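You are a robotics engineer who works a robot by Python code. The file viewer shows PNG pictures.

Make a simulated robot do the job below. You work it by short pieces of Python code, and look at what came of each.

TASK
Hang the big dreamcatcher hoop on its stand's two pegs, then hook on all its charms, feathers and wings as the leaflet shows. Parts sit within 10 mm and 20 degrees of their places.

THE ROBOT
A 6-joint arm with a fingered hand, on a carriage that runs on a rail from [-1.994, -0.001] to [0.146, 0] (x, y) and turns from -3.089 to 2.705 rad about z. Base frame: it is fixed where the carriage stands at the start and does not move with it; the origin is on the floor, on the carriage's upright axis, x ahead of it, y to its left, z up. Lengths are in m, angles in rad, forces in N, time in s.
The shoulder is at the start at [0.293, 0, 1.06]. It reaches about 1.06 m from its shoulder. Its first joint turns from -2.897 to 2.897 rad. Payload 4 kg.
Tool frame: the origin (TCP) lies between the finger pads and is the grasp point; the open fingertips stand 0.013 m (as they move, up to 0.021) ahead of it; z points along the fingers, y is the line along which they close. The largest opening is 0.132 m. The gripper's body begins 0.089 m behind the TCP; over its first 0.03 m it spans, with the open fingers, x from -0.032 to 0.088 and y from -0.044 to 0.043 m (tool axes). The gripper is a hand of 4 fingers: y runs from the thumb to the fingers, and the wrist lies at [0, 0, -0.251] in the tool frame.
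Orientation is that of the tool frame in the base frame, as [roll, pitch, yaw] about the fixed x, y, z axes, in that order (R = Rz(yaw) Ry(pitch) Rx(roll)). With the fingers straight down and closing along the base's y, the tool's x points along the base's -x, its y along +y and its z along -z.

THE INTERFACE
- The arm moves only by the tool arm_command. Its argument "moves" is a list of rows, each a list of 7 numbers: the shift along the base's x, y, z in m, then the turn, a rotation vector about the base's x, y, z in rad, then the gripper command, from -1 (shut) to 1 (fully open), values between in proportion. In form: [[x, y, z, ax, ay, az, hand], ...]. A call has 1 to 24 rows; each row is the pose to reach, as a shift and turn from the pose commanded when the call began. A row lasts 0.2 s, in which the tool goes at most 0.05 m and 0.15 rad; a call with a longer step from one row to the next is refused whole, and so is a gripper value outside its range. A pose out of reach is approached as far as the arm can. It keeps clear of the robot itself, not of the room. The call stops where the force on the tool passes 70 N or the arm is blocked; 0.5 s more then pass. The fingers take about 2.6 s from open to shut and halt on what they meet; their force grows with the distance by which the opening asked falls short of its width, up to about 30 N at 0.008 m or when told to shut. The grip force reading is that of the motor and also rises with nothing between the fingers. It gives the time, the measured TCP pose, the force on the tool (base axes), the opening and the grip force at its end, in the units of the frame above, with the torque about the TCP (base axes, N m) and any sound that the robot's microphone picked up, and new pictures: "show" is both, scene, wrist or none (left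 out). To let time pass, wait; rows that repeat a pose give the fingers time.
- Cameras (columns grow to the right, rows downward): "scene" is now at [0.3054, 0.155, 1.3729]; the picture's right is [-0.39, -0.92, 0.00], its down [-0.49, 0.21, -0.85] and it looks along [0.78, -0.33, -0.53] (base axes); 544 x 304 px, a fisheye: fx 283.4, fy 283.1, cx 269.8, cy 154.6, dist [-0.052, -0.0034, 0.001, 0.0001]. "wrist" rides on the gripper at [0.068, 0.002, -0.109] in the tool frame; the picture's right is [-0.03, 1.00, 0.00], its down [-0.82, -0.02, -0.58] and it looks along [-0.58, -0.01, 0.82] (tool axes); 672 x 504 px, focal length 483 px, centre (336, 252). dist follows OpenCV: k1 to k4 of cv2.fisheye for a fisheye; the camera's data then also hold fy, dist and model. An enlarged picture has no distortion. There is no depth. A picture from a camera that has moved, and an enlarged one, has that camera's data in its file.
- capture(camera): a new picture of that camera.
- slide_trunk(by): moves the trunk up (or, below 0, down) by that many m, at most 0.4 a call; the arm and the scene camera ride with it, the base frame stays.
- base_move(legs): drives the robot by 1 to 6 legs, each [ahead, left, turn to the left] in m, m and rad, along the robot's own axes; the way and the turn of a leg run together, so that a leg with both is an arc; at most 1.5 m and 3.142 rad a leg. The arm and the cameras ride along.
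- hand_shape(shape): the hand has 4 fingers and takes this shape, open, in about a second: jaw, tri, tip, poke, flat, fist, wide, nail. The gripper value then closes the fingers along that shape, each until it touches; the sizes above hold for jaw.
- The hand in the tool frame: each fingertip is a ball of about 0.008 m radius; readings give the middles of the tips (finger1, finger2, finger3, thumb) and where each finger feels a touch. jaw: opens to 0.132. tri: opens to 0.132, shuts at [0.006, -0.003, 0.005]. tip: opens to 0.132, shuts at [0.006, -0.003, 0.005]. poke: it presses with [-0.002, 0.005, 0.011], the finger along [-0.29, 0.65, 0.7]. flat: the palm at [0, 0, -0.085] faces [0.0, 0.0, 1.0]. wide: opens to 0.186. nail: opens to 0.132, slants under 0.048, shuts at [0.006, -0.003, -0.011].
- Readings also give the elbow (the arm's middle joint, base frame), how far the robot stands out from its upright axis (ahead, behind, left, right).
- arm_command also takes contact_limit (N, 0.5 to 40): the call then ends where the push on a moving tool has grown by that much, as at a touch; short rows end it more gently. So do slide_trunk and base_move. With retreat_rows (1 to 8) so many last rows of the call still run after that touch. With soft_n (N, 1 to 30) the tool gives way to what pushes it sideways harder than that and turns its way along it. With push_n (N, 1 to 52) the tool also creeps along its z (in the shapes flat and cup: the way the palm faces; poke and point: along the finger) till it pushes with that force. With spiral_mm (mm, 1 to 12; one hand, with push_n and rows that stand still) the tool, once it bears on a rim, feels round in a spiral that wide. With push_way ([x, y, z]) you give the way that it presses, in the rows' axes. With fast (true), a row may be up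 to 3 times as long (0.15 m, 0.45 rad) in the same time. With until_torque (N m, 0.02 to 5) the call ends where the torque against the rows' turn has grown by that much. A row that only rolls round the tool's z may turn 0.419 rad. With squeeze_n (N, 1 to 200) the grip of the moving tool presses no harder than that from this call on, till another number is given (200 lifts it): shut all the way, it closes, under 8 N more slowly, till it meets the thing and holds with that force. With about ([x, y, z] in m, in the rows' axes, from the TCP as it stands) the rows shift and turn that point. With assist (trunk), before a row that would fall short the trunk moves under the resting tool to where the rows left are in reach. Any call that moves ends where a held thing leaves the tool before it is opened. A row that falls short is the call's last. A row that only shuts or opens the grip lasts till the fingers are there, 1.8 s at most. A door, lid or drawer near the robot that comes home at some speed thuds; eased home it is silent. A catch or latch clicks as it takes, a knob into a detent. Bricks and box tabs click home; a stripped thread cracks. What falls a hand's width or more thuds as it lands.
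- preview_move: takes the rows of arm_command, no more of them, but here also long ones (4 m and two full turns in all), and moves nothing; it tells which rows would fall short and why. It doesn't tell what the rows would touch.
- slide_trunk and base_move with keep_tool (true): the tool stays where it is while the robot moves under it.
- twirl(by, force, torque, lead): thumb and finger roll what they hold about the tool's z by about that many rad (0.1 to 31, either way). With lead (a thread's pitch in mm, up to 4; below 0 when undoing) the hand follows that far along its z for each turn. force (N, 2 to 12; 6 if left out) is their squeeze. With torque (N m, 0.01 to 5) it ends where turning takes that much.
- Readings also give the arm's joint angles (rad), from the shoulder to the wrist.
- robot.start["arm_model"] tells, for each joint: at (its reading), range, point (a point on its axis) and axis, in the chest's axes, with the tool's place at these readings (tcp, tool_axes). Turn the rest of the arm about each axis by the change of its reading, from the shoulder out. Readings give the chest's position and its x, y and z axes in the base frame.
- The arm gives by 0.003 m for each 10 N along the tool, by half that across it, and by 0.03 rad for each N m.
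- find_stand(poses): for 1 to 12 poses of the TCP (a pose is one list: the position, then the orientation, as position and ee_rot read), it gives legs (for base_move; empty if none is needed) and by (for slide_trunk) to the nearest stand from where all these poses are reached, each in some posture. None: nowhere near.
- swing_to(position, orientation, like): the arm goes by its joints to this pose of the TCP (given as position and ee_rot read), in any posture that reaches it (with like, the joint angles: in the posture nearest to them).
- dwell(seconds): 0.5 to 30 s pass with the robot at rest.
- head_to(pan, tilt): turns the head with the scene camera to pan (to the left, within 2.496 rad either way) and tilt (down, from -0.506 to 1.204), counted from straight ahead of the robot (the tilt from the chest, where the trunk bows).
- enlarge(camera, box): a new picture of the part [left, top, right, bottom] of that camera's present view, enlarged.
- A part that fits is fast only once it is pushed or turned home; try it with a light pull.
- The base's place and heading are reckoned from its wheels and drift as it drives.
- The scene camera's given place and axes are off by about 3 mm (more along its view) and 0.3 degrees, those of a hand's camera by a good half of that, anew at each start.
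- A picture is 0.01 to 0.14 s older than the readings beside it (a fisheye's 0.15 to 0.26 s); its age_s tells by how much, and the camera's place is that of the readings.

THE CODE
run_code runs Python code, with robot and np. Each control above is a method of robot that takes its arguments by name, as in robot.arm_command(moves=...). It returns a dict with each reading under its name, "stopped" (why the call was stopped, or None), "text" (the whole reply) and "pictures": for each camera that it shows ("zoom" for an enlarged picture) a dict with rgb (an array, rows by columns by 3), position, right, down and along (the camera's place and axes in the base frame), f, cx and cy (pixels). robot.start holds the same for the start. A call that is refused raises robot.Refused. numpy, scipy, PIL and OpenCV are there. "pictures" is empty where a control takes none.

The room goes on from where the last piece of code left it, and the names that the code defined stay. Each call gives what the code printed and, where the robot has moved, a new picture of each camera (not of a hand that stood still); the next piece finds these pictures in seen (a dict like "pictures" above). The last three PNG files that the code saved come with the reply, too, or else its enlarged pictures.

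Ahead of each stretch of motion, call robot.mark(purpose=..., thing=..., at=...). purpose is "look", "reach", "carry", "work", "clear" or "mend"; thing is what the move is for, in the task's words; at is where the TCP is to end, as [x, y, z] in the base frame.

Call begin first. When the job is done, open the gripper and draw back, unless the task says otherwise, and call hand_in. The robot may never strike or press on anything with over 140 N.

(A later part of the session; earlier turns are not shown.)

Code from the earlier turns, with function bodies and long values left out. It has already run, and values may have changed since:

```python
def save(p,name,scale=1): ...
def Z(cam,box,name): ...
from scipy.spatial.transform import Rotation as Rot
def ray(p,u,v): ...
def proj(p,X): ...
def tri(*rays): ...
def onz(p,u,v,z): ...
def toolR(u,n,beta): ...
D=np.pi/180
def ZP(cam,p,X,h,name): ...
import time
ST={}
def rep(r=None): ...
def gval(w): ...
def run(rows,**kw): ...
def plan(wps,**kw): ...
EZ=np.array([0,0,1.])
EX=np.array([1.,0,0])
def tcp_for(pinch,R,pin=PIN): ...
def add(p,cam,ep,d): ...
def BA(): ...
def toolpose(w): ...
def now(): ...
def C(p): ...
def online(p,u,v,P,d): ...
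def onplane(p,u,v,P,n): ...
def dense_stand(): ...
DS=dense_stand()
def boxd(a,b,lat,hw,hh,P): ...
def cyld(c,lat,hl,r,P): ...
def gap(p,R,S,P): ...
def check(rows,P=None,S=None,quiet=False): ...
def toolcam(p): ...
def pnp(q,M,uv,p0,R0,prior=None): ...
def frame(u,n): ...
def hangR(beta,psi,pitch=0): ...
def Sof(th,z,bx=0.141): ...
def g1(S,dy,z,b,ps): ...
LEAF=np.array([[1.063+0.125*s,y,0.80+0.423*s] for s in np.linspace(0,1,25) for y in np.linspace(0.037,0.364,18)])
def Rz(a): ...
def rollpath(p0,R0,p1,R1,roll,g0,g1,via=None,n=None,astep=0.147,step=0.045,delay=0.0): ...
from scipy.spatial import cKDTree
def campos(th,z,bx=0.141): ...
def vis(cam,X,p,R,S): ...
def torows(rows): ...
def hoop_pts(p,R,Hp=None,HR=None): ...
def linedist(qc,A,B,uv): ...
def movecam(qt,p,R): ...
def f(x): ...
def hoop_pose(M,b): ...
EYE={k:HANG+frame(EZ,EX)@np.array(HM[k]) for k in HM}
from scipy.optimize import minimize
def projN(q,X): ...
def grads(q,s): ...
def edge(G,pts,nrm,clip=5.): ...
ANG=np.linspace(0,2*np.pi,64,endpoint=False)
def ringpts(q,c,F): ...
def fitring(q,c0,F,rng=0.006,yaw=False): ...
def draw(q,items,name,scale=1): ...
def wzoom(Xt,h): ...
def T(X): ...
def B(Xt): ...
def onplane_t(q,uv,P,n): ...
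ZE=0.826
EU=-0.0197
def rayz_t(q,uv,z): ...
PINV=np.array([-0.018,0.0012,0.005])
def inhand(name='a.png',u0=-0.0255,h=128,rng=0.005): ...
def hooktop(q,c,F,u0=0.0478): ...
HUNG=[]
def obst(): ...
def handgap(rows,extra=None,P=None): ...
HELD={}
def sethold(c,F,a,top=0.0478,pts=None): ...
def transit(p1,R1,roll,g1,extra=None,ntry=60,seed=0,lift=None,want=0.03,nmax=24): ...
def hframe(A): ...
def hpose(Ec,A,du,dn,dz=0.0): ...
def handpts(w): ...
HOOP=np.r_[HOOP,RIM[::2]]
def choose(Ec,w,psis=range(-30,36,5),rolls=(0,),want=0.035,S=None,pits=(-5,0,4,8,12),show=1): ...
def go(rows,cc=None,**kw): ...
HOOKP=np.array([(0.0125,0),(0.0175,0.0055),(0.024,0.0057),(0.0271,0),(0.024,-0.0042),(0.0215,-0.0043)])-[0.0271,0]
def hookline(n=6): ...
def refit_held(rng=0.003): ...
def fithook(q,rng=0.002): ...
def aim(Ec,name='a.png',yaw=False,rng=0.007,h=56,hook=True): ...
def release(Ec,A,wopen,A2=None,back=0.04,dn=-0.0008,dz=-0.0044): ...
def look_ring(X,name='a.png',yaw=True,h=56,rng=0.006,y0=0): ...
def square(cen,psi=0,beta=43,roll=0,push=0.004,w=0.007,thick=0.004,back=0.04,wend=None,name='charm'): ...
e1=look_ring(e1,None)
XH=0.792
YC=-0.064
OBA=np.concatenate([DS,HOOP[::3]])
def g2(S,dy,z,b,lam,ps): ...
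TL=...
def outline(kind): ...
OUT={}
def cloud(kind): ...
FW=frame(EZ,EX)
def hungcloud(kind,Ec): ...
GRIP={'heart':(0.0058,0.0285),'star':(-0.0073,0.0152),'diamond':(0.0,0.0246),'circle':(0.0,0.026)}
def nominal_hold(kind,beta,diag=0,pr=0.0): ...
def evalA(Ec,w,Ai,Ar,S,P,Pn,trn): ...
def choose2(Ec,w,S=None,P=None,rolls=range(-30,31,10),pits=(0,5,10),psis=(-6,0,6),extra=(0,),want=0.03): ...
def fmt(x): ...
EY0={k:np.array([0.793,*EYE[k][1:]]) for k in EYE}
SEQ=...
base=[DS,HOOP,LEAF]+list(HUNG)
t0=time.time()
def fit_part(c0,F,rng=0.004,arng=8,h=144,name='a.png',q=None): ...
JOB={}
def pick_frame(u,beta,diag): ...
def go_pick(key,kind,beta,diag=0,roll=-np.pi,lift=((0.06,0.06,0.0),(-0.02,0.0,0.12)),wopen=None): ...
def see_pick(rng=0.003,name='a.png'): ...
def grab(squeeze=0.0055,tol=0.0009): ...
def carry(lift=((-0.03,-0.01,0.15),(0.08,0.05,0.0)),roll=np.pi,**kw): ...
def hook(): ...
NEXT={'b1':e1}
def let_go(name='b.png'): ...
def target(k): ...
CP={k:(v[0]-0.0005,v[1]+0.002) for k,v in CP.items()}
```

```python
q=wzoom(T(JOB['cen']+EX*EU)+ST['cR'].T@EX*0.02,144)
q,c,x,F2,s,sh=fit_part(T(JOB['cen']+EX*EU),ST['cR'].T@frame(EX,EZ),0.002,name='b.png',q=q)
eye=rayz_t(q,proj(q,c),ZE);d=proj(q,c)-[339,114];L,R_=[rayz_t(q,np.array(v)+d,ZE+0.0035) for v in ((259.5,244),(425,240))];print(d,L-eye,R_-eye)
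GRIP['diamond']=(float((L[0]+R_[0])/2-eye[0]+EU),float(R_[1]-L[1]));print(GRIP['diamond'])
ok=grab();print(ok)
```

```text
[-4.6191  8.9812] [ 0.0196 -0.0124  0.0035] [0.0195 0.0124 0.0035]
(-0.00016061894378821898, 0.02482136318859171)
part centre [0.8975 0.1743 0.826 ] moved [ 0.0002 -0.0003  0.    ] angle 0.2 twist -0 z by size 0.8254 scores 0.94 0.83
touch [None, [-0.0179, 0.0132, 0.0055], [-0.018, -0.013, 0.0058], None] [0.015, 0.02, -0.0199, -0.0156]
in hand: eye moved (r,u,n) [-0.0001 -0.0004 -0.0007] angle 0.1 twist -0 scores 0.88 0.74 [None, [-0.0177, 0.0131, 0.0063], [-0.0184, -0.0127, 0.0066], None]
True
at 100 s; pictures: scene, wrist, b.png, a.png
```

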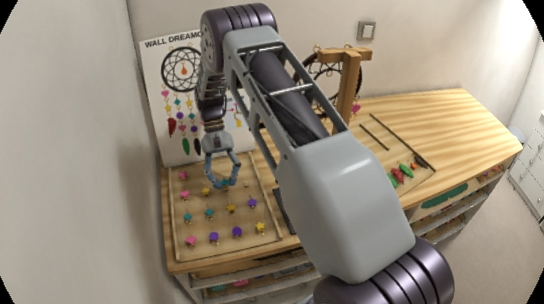

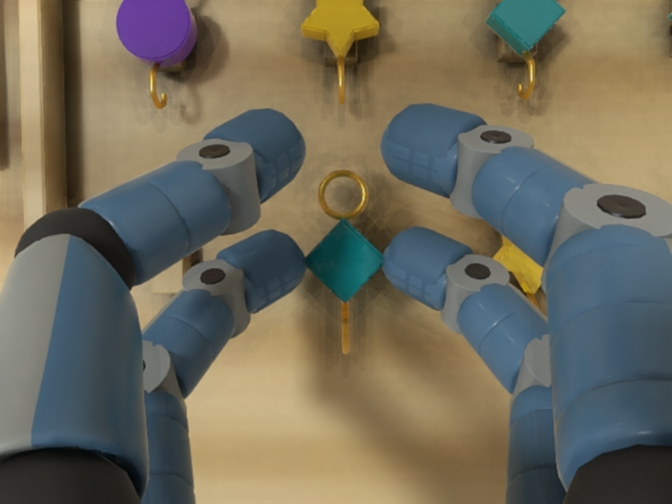

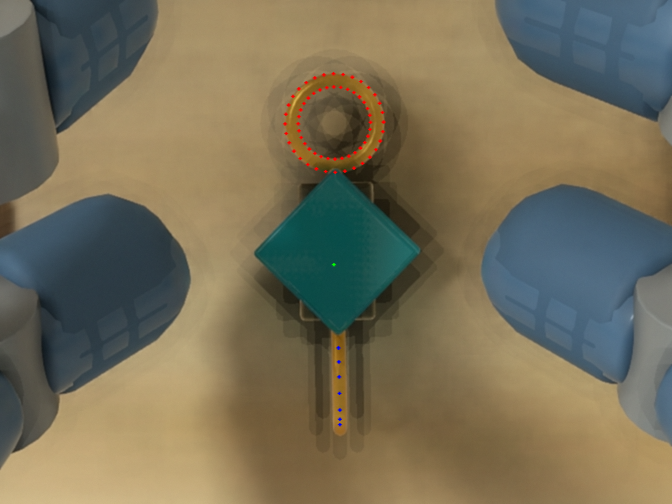

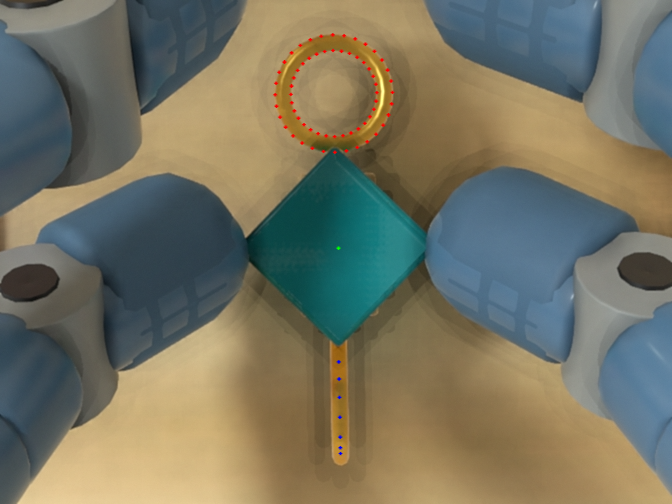

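```python
def aim(Ec,name='a.png',yaw=False,rng=0.007,h=56,hook=True):
    q=wzoom(HELD['apex']-HELD['F'][:,1]*0.004,h);Fw=ST['cR'].T@frame(EZ,EX);hs=fithook(q) if hook else (np.zeros(2),1)
    c,F2,s=fitring(q,T(Ec),Fw,rng,yaw);E_=B(c);Fh=ST['cR']@HELD['F'];JOB['s']=(s,hs[1]);JOB['d']=Fh.T@(B(HELD['apex'])-E_)
    print('hook shift',hs[0].round(1),'eye',E_,'vs exp',(E_-Ec).round(4),'scores %.2f %.2f'%JOB['s'],'| apex-eye (r,u,n)',JOB['d'].round(4))
    if name: draw(q,[(ringpts(q,c,F2)[0][::2],(255,0,0)),(projN(q,hookline(3))[0],(0,0,255))],name,0.6)
    return q,E_
def hook():
    assert JOB['s'][0]>0.65 and JOB['s'][1]>0.8 and abs(JOB['E'][0]-0.794)<0.007,'unsure aim'
    A=JOB['Ai'];g=ST['g'];E_=JOB['E']
    run(plan([(*hpose(E_,A,0.003,0.012),g,0.004),(*hpose(E_,A,0.003,0.0085),g,0.004)])+[(*hpose(E_,A,0.003,0.0085),g)])
    q,E_=aim(E_,'b.png',rng=0.003);JOB['E1']=JOB['E']=E_;assert JOB['s'][0]>0.65 and JOB['s'][1]>0.8,'unsure aim'
    r=run(plan([(*hpose(E_,A,0.0028,0.004),g,0.005),(*hpose(E_,A,0.001,-0.0018),g,0.003),(*hpose(E_,A,0,-0.0018,-0.002),g,0.004)])+[(*hpose(E_,A,0,-0.0018,-0.002),g)])
    q,JOB['E']=aim(E_,'c.png',rng=0.003)
carry();hook()
```

```text
score 45.0 yaw 0 pitch 0 roll 0 extra yaw 0 | arm 0.043 fingers 0.0070 body 0.0098 bend 1.87
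22 rows; arm gaps [0.0448 0.0486 0.0483 0.0614] bend 1.34..1.86 reach 0.680 hand gap mid 0.026 ends 0.058 0.013 via [[-0.02, -0.07, 0.1], [0.02, 0.01, -0.02]]
t 104.6 stop None p [0.8268, -0.0207, 1.0709] F [-0.2, -0.9, 0.3] w 0.0183 gf 0.0 
  q [0.379, 0.88, 0.0, 1.361, -0.098, 1.852, 1.471] chest [0.3648, 0.0596, 1.1795] elbow [0.7163, 0.0176, 1.4201] base [0.1413, -0.0028, 0.257]
[None, [-0.0166, 0.0137, 0.0062], [-0.0164, -0.0127, 0.0059], None]
hook shift [ 0.3 -0.4] eye [ 0.7943 -0.0203  1.109 ] vs exp [ 0.0003 -0.0001  0.0001] scores 0.93 1.25 | apex-eye (r,u,n) [0.0004 0.0025 0.0177]
hook shift [-0.4 -0.2] eye [ 0.7936 -0.021   1.1092] vs exp [-0.0007 -0.0007  0.0002] scores 0.95 1.26 | apex-eye (r,u,n) [0.0003 0.0026 0.0092]
hook shift [-0.  -0.1] eye [ 0.7936 -0.0215  1.1085] vs exp [ 0.     -0.0005 -0.0007] scores 0.87 1.33 | apex-eye (r,u,n) [ 0.0005 -0.0013 -0.0018]
at 107 s; pictures: scene, wrist, b.png, c.png
```

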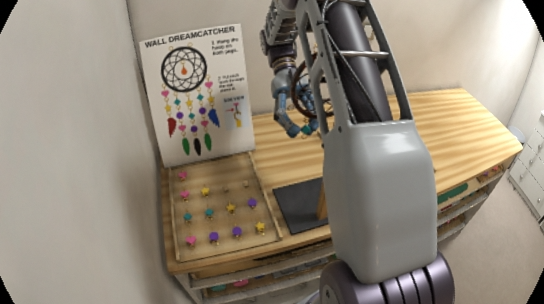

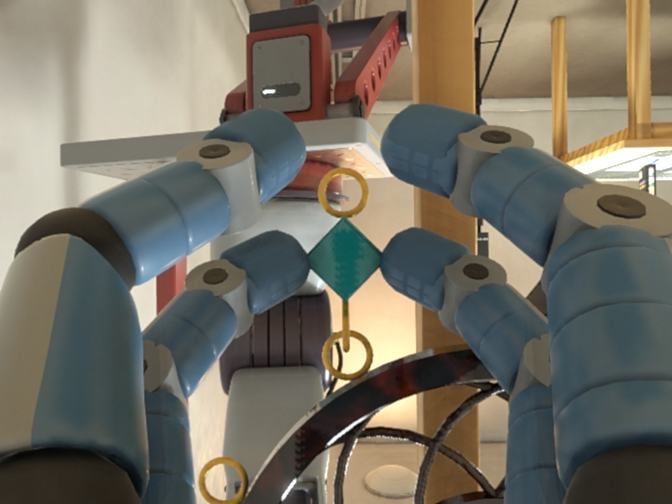

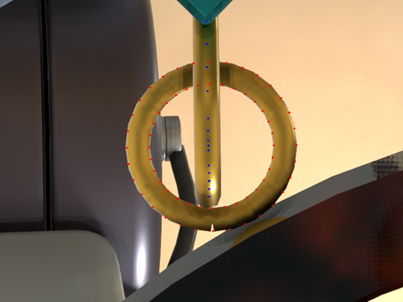

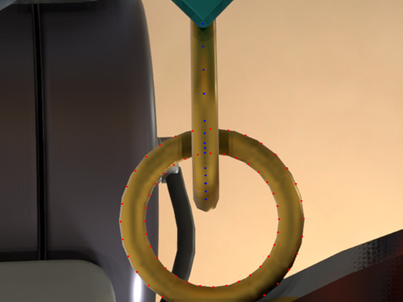

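```python
let_go()
target('b3');go_pick('s2','star',42,lift=((0.02,0.15,-0.08),(0.02,-0.02,0.06)))
```

```text
t 111.0 stop None p [0.8428, -0.0218, 1.0661] F [0.3, -0.9, 0.5] w 0.0313 gf 0.0 
  q [0.375, 0.925, 0.0, 1.286, -0.098, 1.88, 1.468] chest [0.3649, 0.0595, 1.1795] elbow [0.7245, 0.0184, 1.401] base [0.1413, -0.0028, 0.257]
ring [ 0.7983 -0.0214  1.0574] vs [ 0.0047  0.0001 -0.    ] yaw 0 score 0.96
view yaw 0
22 rows; arm gaps [0.0318 0.0359 0.0406 0.079 ] bend 1.26..1.81 reach 0.678 hand gap mid 0.060 ends 0.022 0.052 via [[-0.04, 0.24, -0.23], [0.01, -0.07, 0.05]]
t 115.8 stop None p [0.7989, 0.1702, 0.8699] F [0.0, -1.3, -0.2] w 0.0333 gf 0.1 
  q [0.073, 1.04, 0.0, 1.566, 0.122, 1.26, -1.468] chest [0.3649, 0.0595, 1.1795] elbow [0.7424, 0.1285, 1.3618] base [0.1413, -0.0028, 0.257]
part centre [0.8141 0.1777 0.826 ] moved [-0.0004  0.0037  0.    ] angle 0.0 twist 0 z by size 0.8266 scores 0.89 0.64
at 116 s; pictures: scene, wrist, b.png, a.png
```

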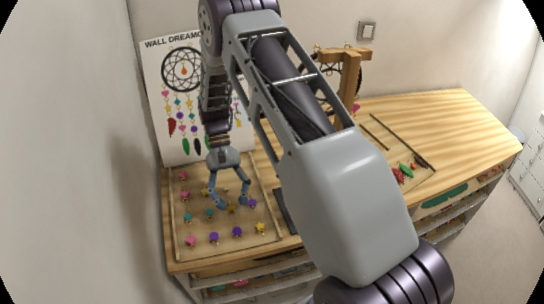

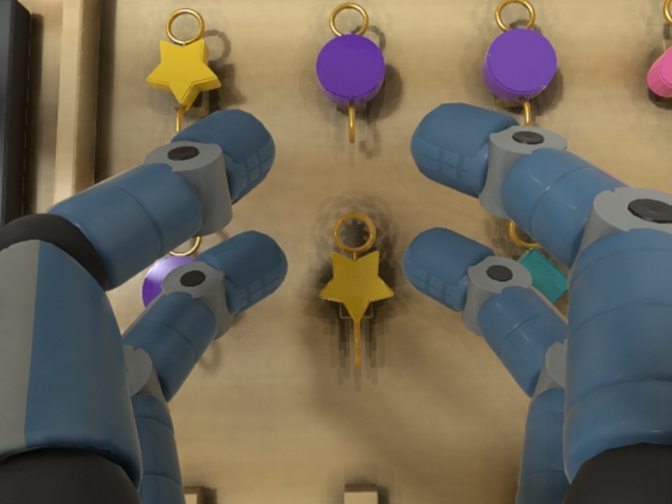

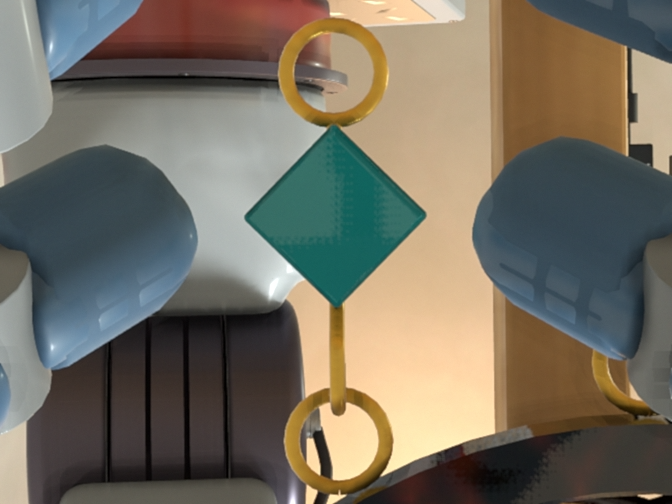

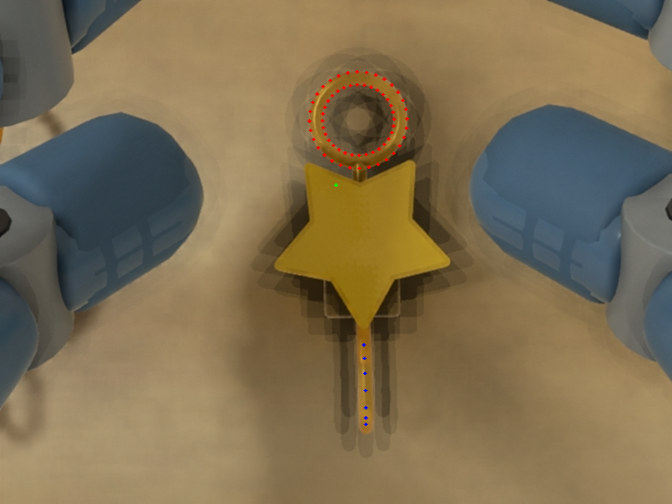

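```python
def grab(squeeze=0.0055,tol=0.0009,probe=False):
    kind=JOB['kind'];g=ST['g'];R=pick_frame(JOB['u'],JOB['beta'],JOB['diag'])
    tgt=lambda:tcp_for(JOB['cen']+JOB['u']*GRIP[kind][0]+[0,0,-0.001],R,PINV)
    tg=tgt();rows=[(tg+[0,0,d],R,g) for d in (0.016,0.006,0.001,0,0)];r=run(rows)
    for i in range(3):
        s,sh=see_pick(name=None);assert s>0.6
        e=tgt()-tg
        if abs(e@JOB['u'])<tol and np.linalg.norm(e)<0.0016: break
        tg=tgt();run([(tg,R,g)]*2)
    w=GRIP[kind][1];t=None
    if probe:
        r=run([(tg,R,gval(w+0.008))]+[(tg,R,gval(w))]*2,squeeze_n=5);t=r.get('touch');print('probe',t,[t[1] for t in r['fingertips']])
        gp=r['fingertips'][1][1]-r['fingertips'][2][1]-0.016
        if t and t[1] and t[2] and gp>w+0.002: w=gp+0.002
        else: t=None
    if not t: r=run(([] if probe else [(tg,R,gval(w+0.003))])+[(tg,R,gval(w-squeeze))]*3,squeeze_n=5);print('touch',r.get('touch'),[t[1] for t in r['fingertips']])
    F=R.T@frame(JOB['u'],EZ);c0=T(JOB['cen']+JOB['u']*EU)
    t=r.get('touch')
    if not (t and t[1] and t[2]): print('NO TOUCH');fit_part(c0,F,0.008,15);return False
    robot.mark(purpose='carry',thing=HELD['name'],at=list(map(float,JOB['Ec']+[0.018,0,-0.04])))
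    r=run([(tg+[0,0,d],R,ST['g']) for d in (0.004,0.012,0.022)])
    q,c,x,F2,s,sh=fit_part(c0,F,0.004,12);JOB['moved']=F.T@(c-c0);print('in hand: eye moved (r,u,n)',JOB['moved'].round(4),'angle %.1f twist %.0f scores %.2f %.2f'%(*x,s,sh),r.get('touch'))
    HELD.update(F=F2,apex=c+F2[:,1]*0.0468,kind=kind,w=w);HELD['cloud']=HELD['apex']+cloud(kind)[::2]@F2.T;HELD['pts']=np.c_[HELD['cloud'][::3],np.full(len(HELD['cloud'][::3]),0.002)]
    t=r.get('touch');return bool(t and t[1] and t[2]) and s>0.5 and np.abs(JOB['moved']).max()<0.0035 and abs(x[0])<9
ok=grab(probe=True,tol=0.0012);print(ok)
```

```text
part centre [0.8147 0.1758 0.826 ] moved [ 0.0005 -0.0019  0.    ] angle 0.2 twist -0 z by size 0.8263 scores 0.95 0.79
part centre [0.8149 0.1753 0.826 ] moved [ 0.0002 -0.0005  0.    ] angle 0.3 twist -0 z by size 0.8262 scores 0.94 0.77
probe None [0.015, 0.0165, -0.0151, -0.0146]
touch [None, [-0.0178, 0.0076, 0.0068], [-0.0174, -0.0077, 0.0062], None] [0.0128, 0.015, -0.0153, -0.0135]
in hand: eye moved (r,u,n) [-0.0003  0.0006 -0.0003] angle -0.4 twist -0 scores 0.85 0.70 [None, [-0.0185, 0.008, 0.0057], [-0.0179, -0.0083, 0.0066], None]
True
at 122 s; pictures: scene, wrist, a.png
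```

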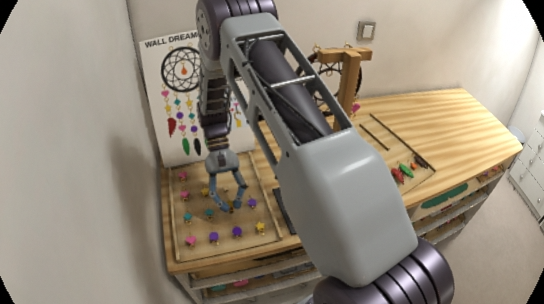

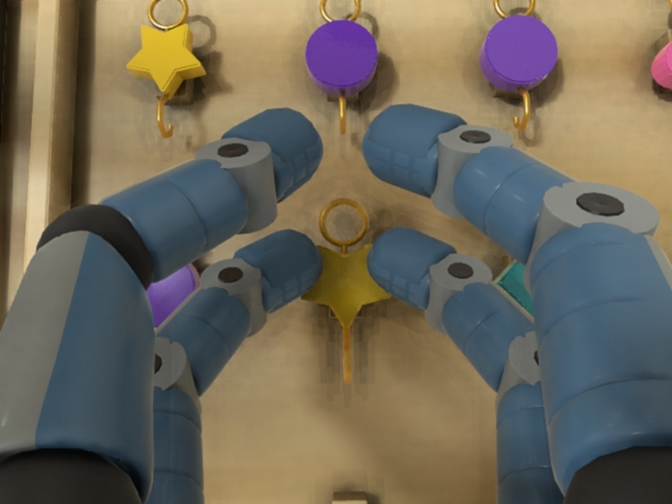

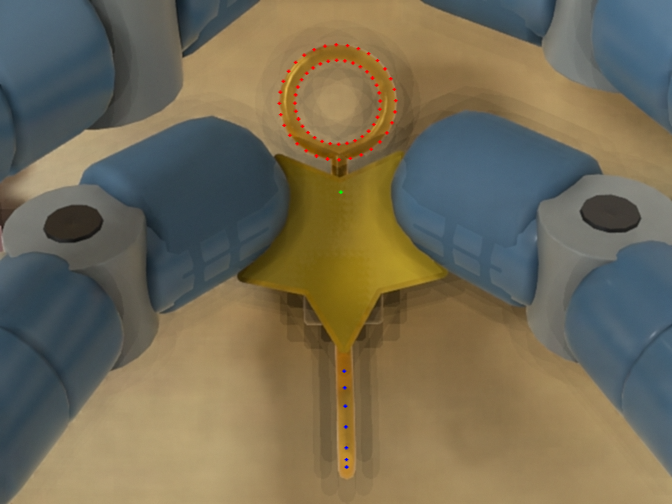

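```python
def let_go(name='b.png'):
    k=JOB['strand'];release(JOB['E'],JOB['Ar'],HELD['w']+0.0075,back=0.035)
    X=JOB['E']+[0,0,-0.051];HUNG.append(hungcloud(HELD['kind'],[0.794,JOB['E'][1],JOB['E'][2]]))
    if HELD['kind'] in ('heart','circle','diamond','star'): NEXT[k]=look_ring(X,None,yaw=False)
    q=wzoom(T(JOB['E']+[0,0,-0.026]),128);save(q,name,0.75);v=B(q['position'])-JOB['E'];print('view yaw %.0f'%(np.arctan2(v[1],v[0])/D))
carry(lift=((-0.0,-0.03,0.12),(0.04,0.04,-0.02)));hook()
```

```text
score 42.0 yaw 0 pitch 0 roll -15 extra yaw 0 | arm 0.039 fingers 0.0045 body 0.0105 bend 1.70
23 rows; arm gaps [0.0387 0.0451 0.042  0.0791] bend 1.28..1.70 reach 0.665 hand gap mid 0.025 ends 0.055 0.013 via [[0.05, -0.07, 0.08], [0.04, 0.03, -0.05]]
t 126.9 stop None p [0.8286, -0.0771, 1.0578] F [0.4, 0.0, -0.4] w 0.0095 gf 0.0 
  q [0.396, 0.843, 0.0, 1.435, -0.286, 1.691, 1.637] chest [0.3648, 0.0595, 1.1795] elbow [0.7031, 0.012, 1.4335] base [0.1413, -0.0028, 0.257]
[None, [-0.018, 0.0084, 0.0043], [-0.0177, -0.008, 0.005], None]
hook shift [ 0.2 -0. ] eye [ 0.7949 -0.0624  1.0983] vs exp [0.0009 0.0016 0.0001] scores 0.81 1.20 | apex-eye (r,u,n) [-0.0014  0.0024  0.0171]
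hook shift [ 0.7 -0.5] eye [ 0.7956 -0.0643  1.0982] vs exp [ 0.0006 -0.0019 -0.    ] scores 0.81 1.20 | apex-eye (r,u,n) [0.0025 0.003  0.0079]
hook shift [-0.5 -0.9] eye [ 0.7949 -0.0643  1.098 ] vs exp [-0.0007 -0.     -0.0003] scores 0.74 1.08 | apex-eye (r,u,n) [-0.     -0.0025 -0.0011]
at 130 s; pictures: scene, wrist, b.png, c.png
```

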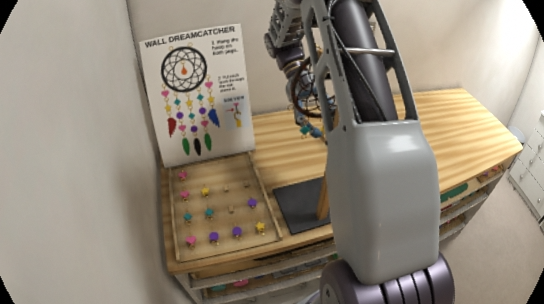

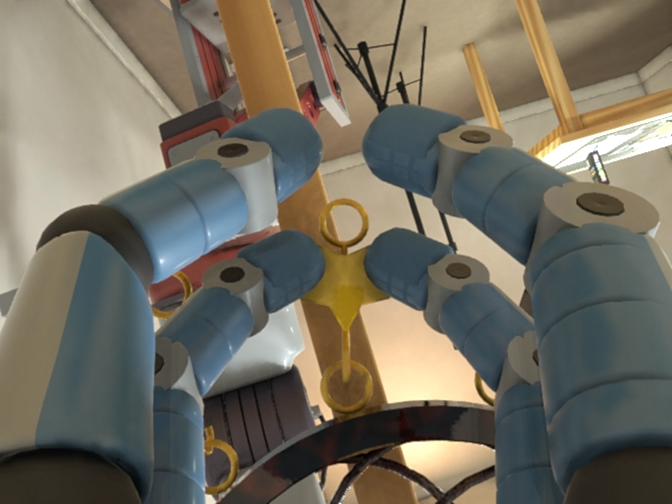

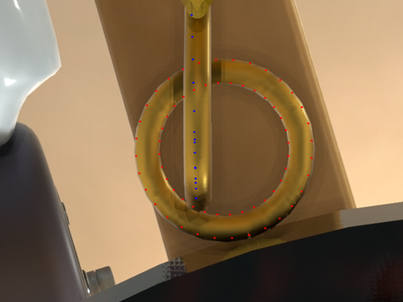

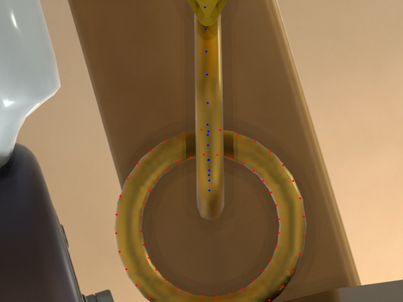

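```python
HELD['apex']=HELD['apex']+HELD['F'][:,1]*0.0012
def rollpath(p0,R0,p1,R1,roll,g0,g1,via=None,n=None,astep=0.147,step=0.045,delay=0.0):
    Rb=R1@Rz(-roll);rv=Rot.from_matrix(Rb@R0.T).as_rotvec();ctl=np.array([np.array(p0,float)]+[np.array(v,float) for v in (via or [])]+[np.array(p1,float)])
    def bez(s):
        s=np.atleast_1d(s);s=(0.15*s+0.85*(3*s*s-2*s**3))[:,None,None];c=ctl[None]
        while c.shape[1]>1: c=c[:,:-1]+(c[:,1:]-c[:,:-1])*s
        return c[:,0]
    ori=lambda s:Rot.from_rotvec(np.outer(s,rv))*Rot.from_matrix(R0)*Rot.from_rotvec(np.outer(s*roll,[0,0,1.]))
    ss=np.linspace(0,1,200);P=bez(ss);Rs=ori(ss)
    dp=np.linalg.norm(np.diff(P,axis=0),axis=1)/step;da=(Rs[1:]*Rs[:-1].inv()).magnitude()/astep
    cum=np.r_[0,np.cumsum(np.maximum(dp,da))];n=n or int(np.ceil(cum[-1]));s=np.interp(cum[-1]*np.arange(1,n+1)/n,cum,ss)
    return [(p,R,g0+(g1-g0)*x) for p,R,x in zip(bez(s),ori(s).as_matrix(),s)]
def fithook(q,rng=0.002):
    F=HELD['F'];ap=HELD['apex'];px=q['f']/np.linalg.norm(ap-q['position'])*0.001;G=grads(q,0.13*px)
    P=np.concatenate([np.linspace(a,b,10,endpoint=False) for a,b in zip(HOOKP[:3],HOOKP[1:4])])[4:];wgt=(P[:,0]+0.027)/0.027
    def sc(x):
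        X=ap+np.outer(P[:,0],F[:,1])+np.outer(P[:,1],F[:,2])+np.outer(x[0]*1e-3+(x[1]*1e-3)*(1-wgt),F[:,0]);uv,z=projN(q,X);t=uv[-1]-uv[0];t/=np.linalg.norm(t);n=np.array([t[1],-t[0]]);w=(q['f']*0.001/z)[:,None]
        return -edge(G,np.r_[uv+w*n,uv-w*n],np.tile(n,(2*len(uv),1)),7.).mean()+0.01*x[0]**2+0.01*x[1]**2
    x=np.array(sorted((sc((i,k)),i,k) for i in np.arange(-rng*1e3,rng*1e3+.01,0.15) for k in (-1,0,1))[0][1:],float)
    x=minimize(sc,x,method='Nelder-Mead',options=dict(initial_simplex=np.r_[[x],x+np.eye(2)*0.15],xatol=0.02)).x
    HELD['apex']=ap+F[:,0]*x[0]*1e-3;return x[0],-sc(x)
def creep():
    if HELD['kind'] not in ('heart','circle','diamond','star'): return 0.
    F=HELD['F'];c0=HELD['apex']-F[:,1]*0.0468;q=wzoom(c0,56);c,_,s=fitring(q,c0,F,0.0018)
    if s<0.6: return np.nan
    du=(onplane(q,*proj(q,c),c0,F[:,2])-c0)@F[:,1];HELD['apex']=HELD['apex']+F[:,1]*du;HELD['dn']=(c-c0)@F[:,2];return du*1e3
def aim(Ec,name='a.png',yaw=False,rng=0.007,h=56):
    time.sleep(0.4);du=creep();q=wzoom(HELD['apex']-HELD['F'][:,1]*0.004,h);Fw=ST['cR'].T@frame(EZ,EX);hs=fithook(q)
    c,F2,s=fitring(q,T(Ec),Fw,rng,yaw);E_=B(c);Fh=ST['cR']@HELD['F'];JOB['s']=(s,hs[1]+0.35);JOB['d']=Fh.T@(B(HELD['apex'])-E_)
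    print('hook shift %.1f %.1f %.1f'%(hs[0],du,HELD.get('dn',0)*1e3),'eye',E_,'vs exp',(E_-Ec).round(4),'scores %.2f %.2f'%JOB['s'],'| apex-eye (r,u,n)',JOB['d'].round(4))
    if name: draw(q,[(ringpts(q,c,F2)[0][::2],(255,0,0)),(projN(q,hookline(3))[0],(0,0,255))],name,0.6)
    return q,E_
def see_pick(rng=0.003,name='a.png'):
    time.sleep(0.4);F=ST['cR'].T@frame(EX,EZ);q,c,x,F2,s,sh=fit_part(T(JOB['cen']+EX*EU),F,rng,name=None)
    eye=rayz_t(q,proj(q,c),ZE);u=ST['cR']@(F@Rz(-x[0]*D))[:,1];cen=eye-EU*u
    print('part centre',cen,'moved',(cen-JOB['cen']).round(4),'angle %.1f z by size %.4f scores %.2f %.2f'%(x[0],B(c)[2],s,sh));JOB['cen']=cen;JOB['u']=u;return s,sh
def go_pick(key,kind,beta,diag=0,roll=-np.pi,lift=((0.01,0.15,-0.10),(0.02,-0.04,0.06)),wopen=None):
    cen=np.array([*CP[key],ZE]);R=pick_frame(EX,beta*D,diag*D);pin=cen+EX*GRIP[kind][0];w=wopen or max(GRIP[kind][1],0.022)+0.013
    JOB.update(key=key,kind=kind,beta=beta*D,diag=diag*D,cen=cen,w=w);HELD['name']=kind+' charm'
    rows,cc,hh=transit(tcp_for(pin+[0,0,0.028],R,PINV),R,roll,gval(w),lift=lift,ntry=40);assert hh.min()>0.008
    robot.mark(purpose='reach',thing=HELD['name'],at=list(map(float,tcp_for(pin,R,PINV))))
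    go(rows+rows[-1:] if len(rows)!=24 else rows,cc);return see_pick(0.007)
let_go()
target('b2');go_pick('d2','diamond',36)
```

```text
t 133.3 stop None p [0.8446, -0.0753, 1.0506] F [-0.3, 0.0, 0.9] w 0.0217 gf 0.1 
  q [0.393, 0.888, 0.0, 1.36, -0.286, 1.721, 1.632] chest [0.3649, 0.0596, 1.1795] elbow [0.7163, 0.0111, 1.4162] base [0.1413, -0.0028, 0.257]
ring [ 0.7943 -0.0626  1.047 ] vs [-0.0006  0.0017  0.0001] yaw 0 score 0.61
view yaw -1
23 rows; arm gaps [0.0451 0.0512 0.0432 0.0906] bend 1.17..1.71 reach 0.671 hand gap mid 0.035 ends 0.020 0.052 via [[0.01, 0.24, -0.16], [-0.0, -0.08, 0.04]]
part centre [0.814  0.2401 0.826 ] moved [-0.0005  0.0021  0.    ] angle -0.8 z by size 0.8267 scores 0.88 0.65
at 138 s; pictures: scene, wrist, b.png
```

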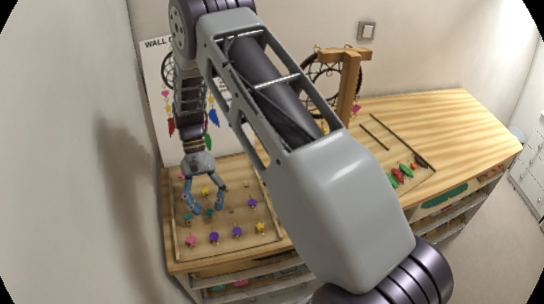

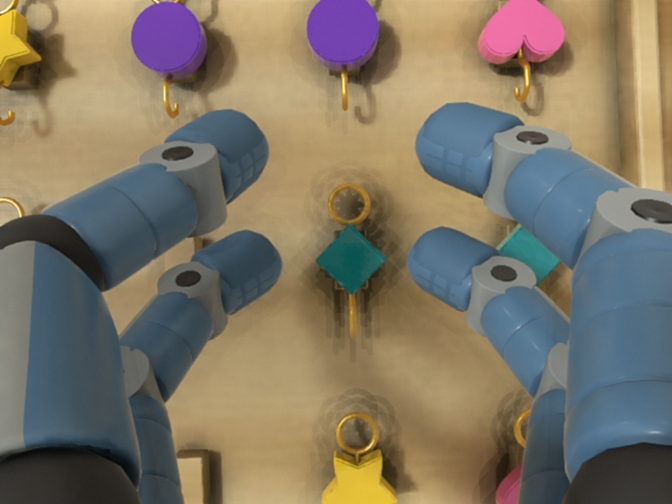

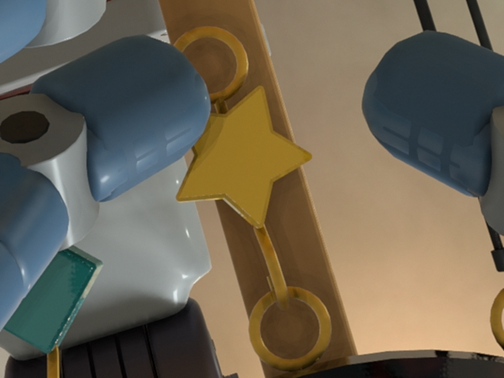

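```python
ok=grab();assert ok
carry(lift=((0.02,-0.06,0.10),(0.04,0.03,-0.03)));hook()
```

```text
part centre [0.8153 0.2394 0.826 ] moved [ 0.0013 -0.0007  0.    ] angle 0.0 z by size 0.8259 scores 0.94 0.78
part centre [0.8155 0.239  0.826 ] moved [ 0.0003 -0.0003  0.    ] angle -0.0 z by size 0.8259 scores 0.93 0.78
touch [None, [-0.0172, 0.0128, 0.0068], [-0.0165, -0.0135, 0.0069], None] [0.0168, 0.0202, -0.0207, -0.0186]
in hand: eye moved (r,u,n) [-0.0002 -0.001  -0.    ] angle 0.6 twist -0 scores 0.84 0.66 [None, [-0.0169, 0.013, 0.0056], [-0.0174, -0.0126, 0.0067], None]
score 39.6 yaw 0 pitch 10 roll 0 extra yaw 0 | arm 0.051 fingers 0.0025 body 0.0096 bend 1.71
22 rows; arm gaps [0.0576 0.0656 0.0483 0.0774] bend 1.17..1.70 reach 0.679 hand gap mid 0.023 ends 0.046 0.013 via [[0.0, -0.06, 0.04], [0.08, 0.04, -0.02]]
t 147.8 stop None p [0.832, -0.1071, 1.0781] F [-0.5, 0.0, -0.7] w 0.0194 gf 0.0 
  q [0.515, 0.806, 0.0, 1.388, -0.169, 1.698, 1.342] chest [0.3649, 0.0595, 1.1795] elbow [0.6881, -0.027, 1.4468] base [0.1413, -0.0028, 0.257]
None
hook shift 2.8 nan 0.0 eye [ 0.7947 -0.1088  1.1086] vs exp [ 0.0007 -0.001  -0.0003] scores 0.96 0.49 | apex-eye (r,u,n) [0.0037 0.0003 0.0171]
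Traceback (most recent call last):
  File "code72", line 2, in <module>
    carry(lift=((0.02,-0.06,0.10),(0.04,0.03,-0.03)));hook()
                                                      ~~~~^^
  File "code67", line 8, in hook
    assert JOB['s'][0]>0.65 and JOB['s'][1]>0.8 and abs(JOB['E'][0]-0.794)<0.007,'unsure aim'
           ^^^^^^^^^^^^^^^^^^^^^^^^^^^^^^^^^^^^^^^^^^^^^^^^^^^^^^^^^^^^^^^^^^^^^
AssertionError: unsure aim
at 148 s; pictures: scene, wrist, a.png, b.png
```

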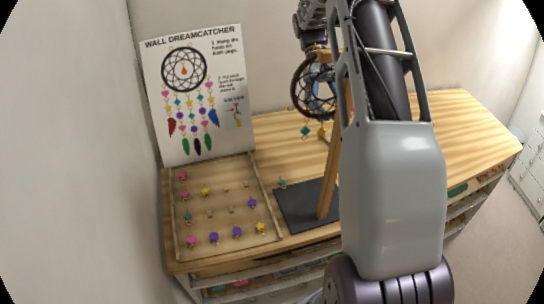

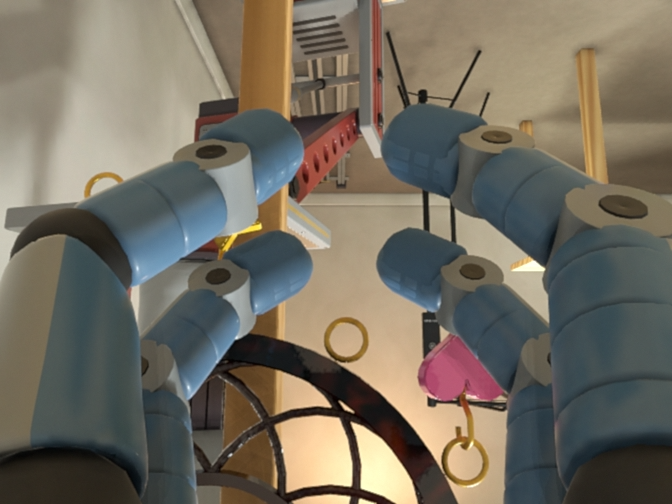

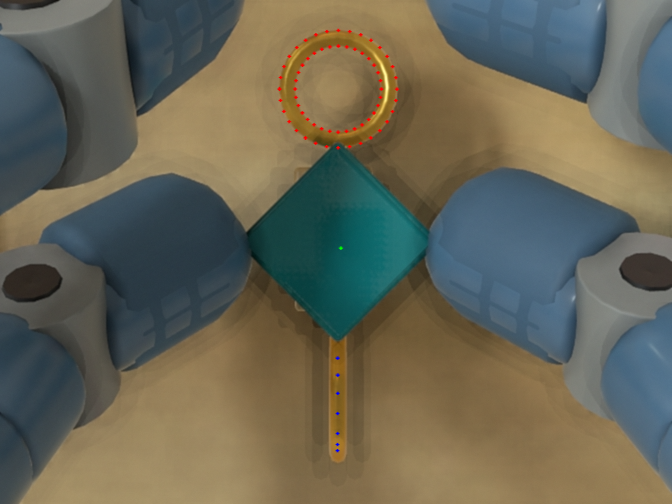

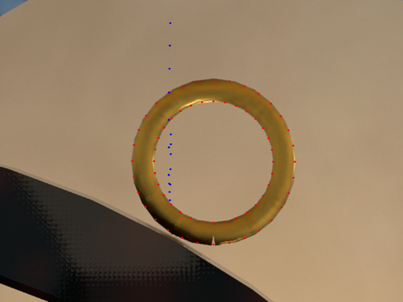

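```python
zd=Z('scene',[263,163,303,203],'a.png');zd=C(zd)
print([onz(zd,272,272,z) for z in (0.80,0.81,0.82)])
ze_=Z('scene',[240,100,350,240],'b.png')
```

```text
[array([ 0.8815, -0.0079,  0.8   ]), array([ 0.8734, -0.0048,  0.81  ]), array([ 0.8652, -0.0018,  0.82  ])]
at 148 s; pictures: a.png, b.png
```

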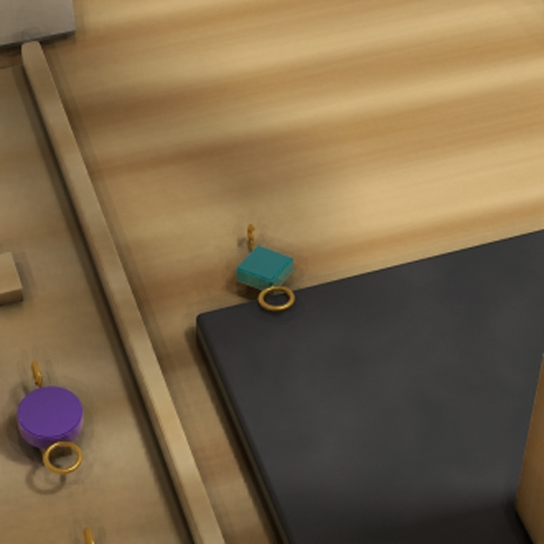

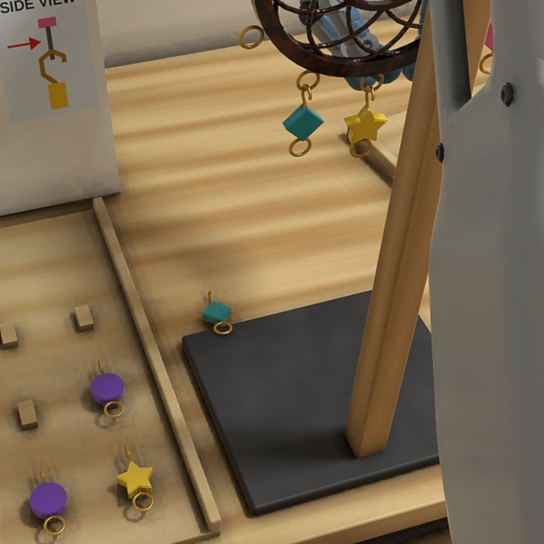

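```python
print('plate edge',[onz(zd,*v,0.812) for v in ((197,316),(543,231))])
print('eye',onz(zd,276,298,0.813),'body',onz(zd,265,265,0.812),'hook',onz(zd,250,226,0.808),'corners',onz(zd,237,269,0.812),onz(zd,292,260,0.812))
P=obst();P=P[(P[:,0]<1.2)&(P[:,1]<0.385)]
for th in (0.257,0.45):
  S=Sof(th,1.18)
  for az in (-15,0,15,30,45,70):
    u=np.array([np.cos(az*D),np.sin(az*D),0]);print(th,az,' '.join('%d: %.0f'%(b,1000*min(gap(tcp_for((0.872,-0.001,0.81+h),toolR(u,EZ,b*D)),toolR(u,EZ,b*D),S,P)[:4].min() for h in (0,0.03))) for b in (0,10,20,30,40,50)))
```

```text
plate edge [array([0.8576, 0.0341, 0.812 ]), array([ 0.8598, -0.1263,  0.812 ])]
eye [ 0.8565 -0.0009  0.813 ] body [ 0.8764 -0.0026  0.812 ] hook [ 0.9034 -0.0047  0.808 ] corners [0.8777 0.0098 0.812 ] [ 0.8757 -0.0148  0.812 ]
0.257 -15 0: -33 10: -15 20: -17 30: -23 40: -33 50: -49
0.257 0 0: -35 10: -13 20: -4 30: -4 40: -17 50: -37
0.257 15 0: -36 10: -11 20: 6 30: 0 40: 0 50: -8
0.257 30 0: -37 10: -10 20: 14 30: 11 40: 21 50: 8
0.257 45 0: -36 10: -10 20: 18 30: 28 40: 40 50: 39
0.257 70 0: -34 10: -11 20: 18 30: 49 40: 67 50: 83
0.45 -15 0: -39 10: -22 20: -16 30: -23 40: -41 50: -51
0.45 0 0: -41 10: -19 20: -6 30: -9 40: -20 50: -33
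0.45 15 0: -43 10: -16 20: 3 30: 7 40: 4 50: -2
0.45 30 0: -43 10: -14 20: 11 30: 23 40: 28 50: 21
0.45 45 0: -43 10: -14 20: 16 30: 36 40: 49 50: 51
0.45 70 0: -41 10: -15 20: 18 30: 51 40: 75 50: 93
at 148 s; pictures: none, as the robot has not moved
```

```python
def twist(R0,R1,near):
    q_=Rot.from_matrix(R0.T@R1).as_quat();a=2*np.arctan2(q_[2],q_[3]);return a+2*np.pi*np.round((near-a)/(2*np.pi))
az=41*D;ua=np.array([np.cos(az),np.sin(az),0]);R=toolR(ua,EZ,38*D);cen=np.array([0.878,0.0,0.811])
ro=twist(ST['cR'],R,-np.pi);print(ro)
robot.mark(purpose='mend',thing='diamond charm',at=list(map(float,tcp_for(cen,R,PINV))))
rows,cc,hh=transit(tcp_for(cen+[0.002,0.003,0.035],R,PINV),R,ro,gval(0.030),lift=((0.05,0.12,0.0),(0.02,0.05,0.10)),ntry=50,nmax=27)
r=go(rows+rows[-1:] if len(rows)!=24 else rows,cc);rep()
time.sleep(0.4);q=wzoom(T(cen+[0.002,0,0]),110);save(q,'a.png',1.5)
```

```text
-3.672782520572343
26 rows; arm gaps [0.0354 0.0342 0.0444 0.0673] bend 1.16..1.72 reach 0.707 hand gap mid 0.039 ends 0.020 0.045 via [[0.19, 0.11, -0.03], [-0.09, 0.05, 0.06]]
t 154.0 stop None p [0.8733, -0.0058, 0.8608] F [-1.2, 0.2, -0.4] w 0.0295 gf 0.0 
  q [0.197, 1.059, 0.0, 1.513, -0.429, 1.159, -1.936] chest [0.3649, 0.0595, 1.1795] elbow [0.7535, 0.0838, 1.3546] base [0.1413, -0.0028, 0.257]
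at 154 s; pictures: scene, wrist, a.png
```

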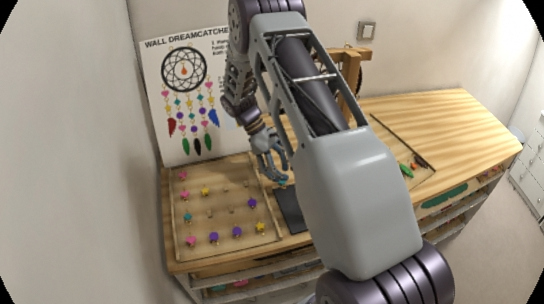

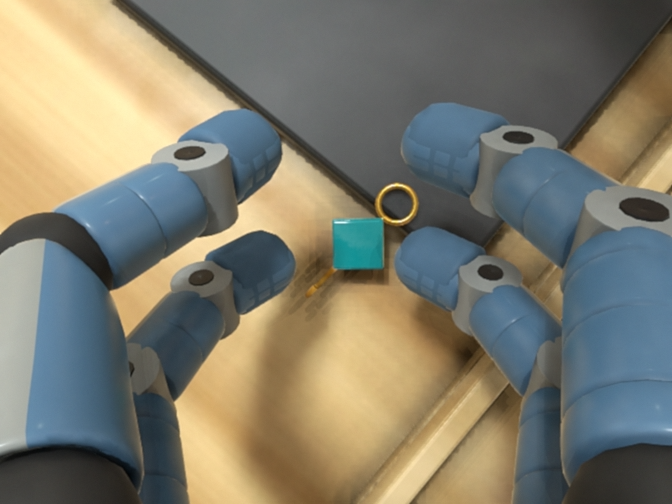

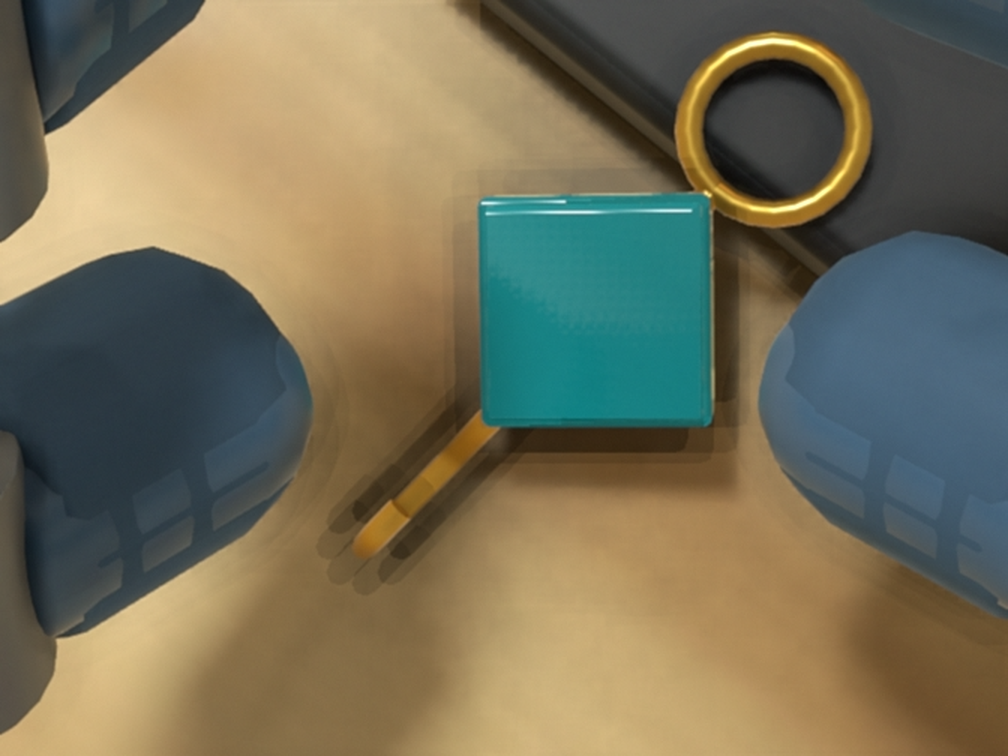

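```python
qd=q
qh=toolcam(robot.enlarge(camera='wrist',box=[290,255,354,303])['pictures']['zoom']);save(qh,'a.png')
for tl in (0,5,10,15):
    u=np.array([np.cos(-2*D)*np.cos(tl*D),np.sin(-2*D)*np.cos(tl*D),-np.sin(tl*D)]);n=np.cross(np.cross(u,EZ),u);n/=np.linalg.norm(n)
    c,F2,s=fitring(qd,T(rayz_t(qd,(516,87),0.814)),ST['cR'].T@frame(u,n),0.001);print(tl,B(c),s)
S7=robot.capture(camera='scene')['pictures']['scene'];zd2=C(ZP('scene',S7,(0.878,0,0.815),16,'b.png'))
def Braw(q,uv): o,d=ray(q,*uv);return B(o),ST['cR']@d
print('eye',tri(Braw(qd,(516,87)),ray(zd,276,298)),'hook',tri(Braw(qd,(240,368)),ray(zd,250,227)))
print('face',tri(Braw(qd,(321,133)),ray(zd,292,260)),tri(Braw(qd,(473,283)),ray(zd,237,269)))
```

```text
0 [0.8525 0.0038 0.8218] 0.987070119443665
5 [0.8523 0.0038 0.8206] 0.9874628932460068
10 [0.8522 0.0038 0.8202] 0.9874036168281538
15 [0.8523 0.0038 0.8206] 0.9874608058420484
eye (array([0.8517, 0.0025, 0.8195]), [0.0014023806315811198, 0.0014023806315811294]) hook (array([ 0.8977, -0.0013,  0.8146]), [0.0012921068186488697, 0.0012921068186488767])
face (array([ 0.8704, -0.0114,  0.8188]), [0.0011688137541806646, 0.0011688137541806243]) (array([0.8723, 0.0132, 0.8192]), [0.0014470516064699075, 0.0014470516064699552])
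at 154 s; pictures: a.png, b.png
```

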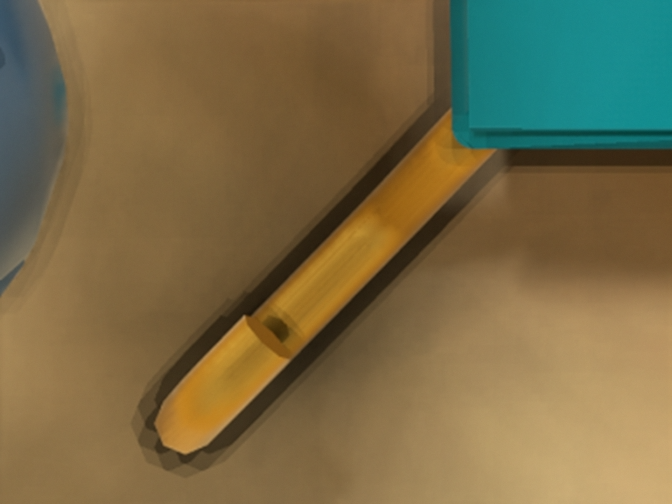

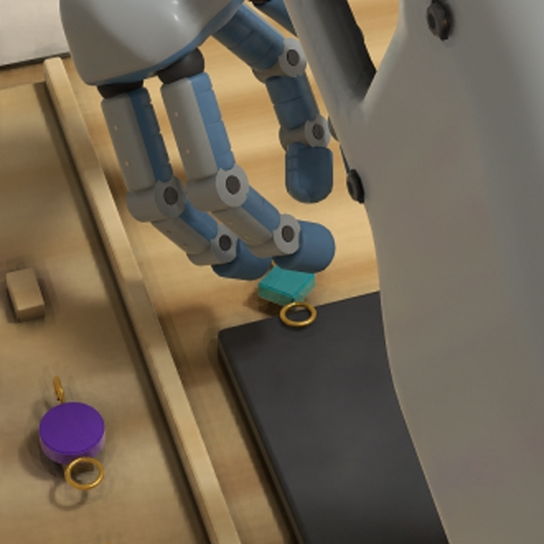

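```python
eyeD=rayz_t(qd,(516,87),0.8202);apD=rayz_t(qd,(243,365),0.8140);uD=(apD-eyeD)/np.linalg.norm(apD-eyeD);print(eyeD,apD,np.linalg.norm(apD-eyeD),np.arctan2(uD[1],uD[0])/D)
bD=np.cross(np.cross(uD,EZ),uD);bD/=np.linalg.norm(bD);cenD=eyeD+0.0197*uD
print('face centre',onplane(movecam(qd,ST['cp'],ST['cR']),397,208,cenD+bD*0.004,bD)-bD*0.004,cenD)
edgeA,edgeB=rayz_t(qd,(322,0),0.817),rayz_t(qd,(548,183),0.817);print('plate edge',edgeA,edgeB)
FD=frame(uD,-bD);CL=cenD+0.0271*uD+cloud('diamond')@FD.T;hk=CL[160-32:];trh=cKDTree(CL[128:])
P=obst();P=P[(P[:,0]<1.2)&(P[:,1]<0.385)]
lD=np.cross(bD,uD)
for dg,sh,b in ((45,0.003,40),(35,0.002,40),(33,0.002,38),(30,0.001,38),(35,0.003,36)):
    ul=uD*np.cos(dg*D)+lD*np.sin(dg*D);R=toolR(ul,bD,(b-6)*D);pin=cenD+ul*sh+bD*0.0015;p=tcp_for(pin,R);w=(0.0175+0.016)/np.cos((45-dg)*D)-0.016
    o=[]
    for ww in (w,w+0.006):
        H=handpts(ww);X=p+H[:,:3]@R.T;o+=[round(trh.query(X[:9])[0].min(),4),round(trh.query(X[9:18])[0].min(),4),'plate %.4f'%(X[9,0]-edgeB[0])]
    print(dg,sh,b,'w %.4f'%w,gap(p,R,ST['S'],P)[:4].min().round(3),o,X[0].round(4),X[9].round(4))
```

```text
[0.8522 0.0038 0.8202] [ 0.8976 -0.0001  0.814 ] 0.045998888197384645 -4.879853786809002
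face centre [0.8714 0.0023 0.8176] [0.8717 0.0022 0.8175]
plate edge [ 0.8583 -0.0205  0.817 ] [0.858  0.0139 0.817 ]
45 0.003 40 w 0.0175 0.027 [np.float64(0.0099), np.float64(0.01), 'plate 0.0055', np.float64(0.0125), np.float64(0.0105), 'plate 0.0035'] [ 0.8867 -0.011   0.8169] [0.8615 0.0192 0.8206]
35 0.002 40 w 0.0180 0.016 [np.float64(0.0129), np.float64(0.0117), 'plate 0.0071', np.float64(0.0153), np.float64(0.0128), 'plate 0.0056'] [ 0.8835 -0.0142  0.8173] [0.8636 0.0204 0.8204]
33 0.002 38 w 0.0182 0.011 [np.float64(0.0134), np.float64(0.0123), 'plate 0.0076', np.float64(0.0159), np.float64(0.0135), 'plate 0.0062'] [ 0.883  -0.0147  0.8173] [0.8642 0.0208 0.8203]
30 0.001 38 w 0.0187 0.008 [np.float64(0.0149), np.float64(0.0122), 'plate 0.0075', np.float64(0.0172), np.float64(0.0136), 'plate 0.0062'] [ 0.8813 -0.0158  0.8175] [0.8642 0.021  0.8203]
35 0.003 36 w 0.0180 0.011 [np.float64(0.0123), np.float64(0.0126), 'plate 0.0080', np.float64(0.0148), np.float64(0.0137), 'plate 0.0065'] [ 0.8844 -0.0136  0.8172] [0.8645 0.0209 0.8202]
at 154 s; pictures: none, as the robot has not moved
```

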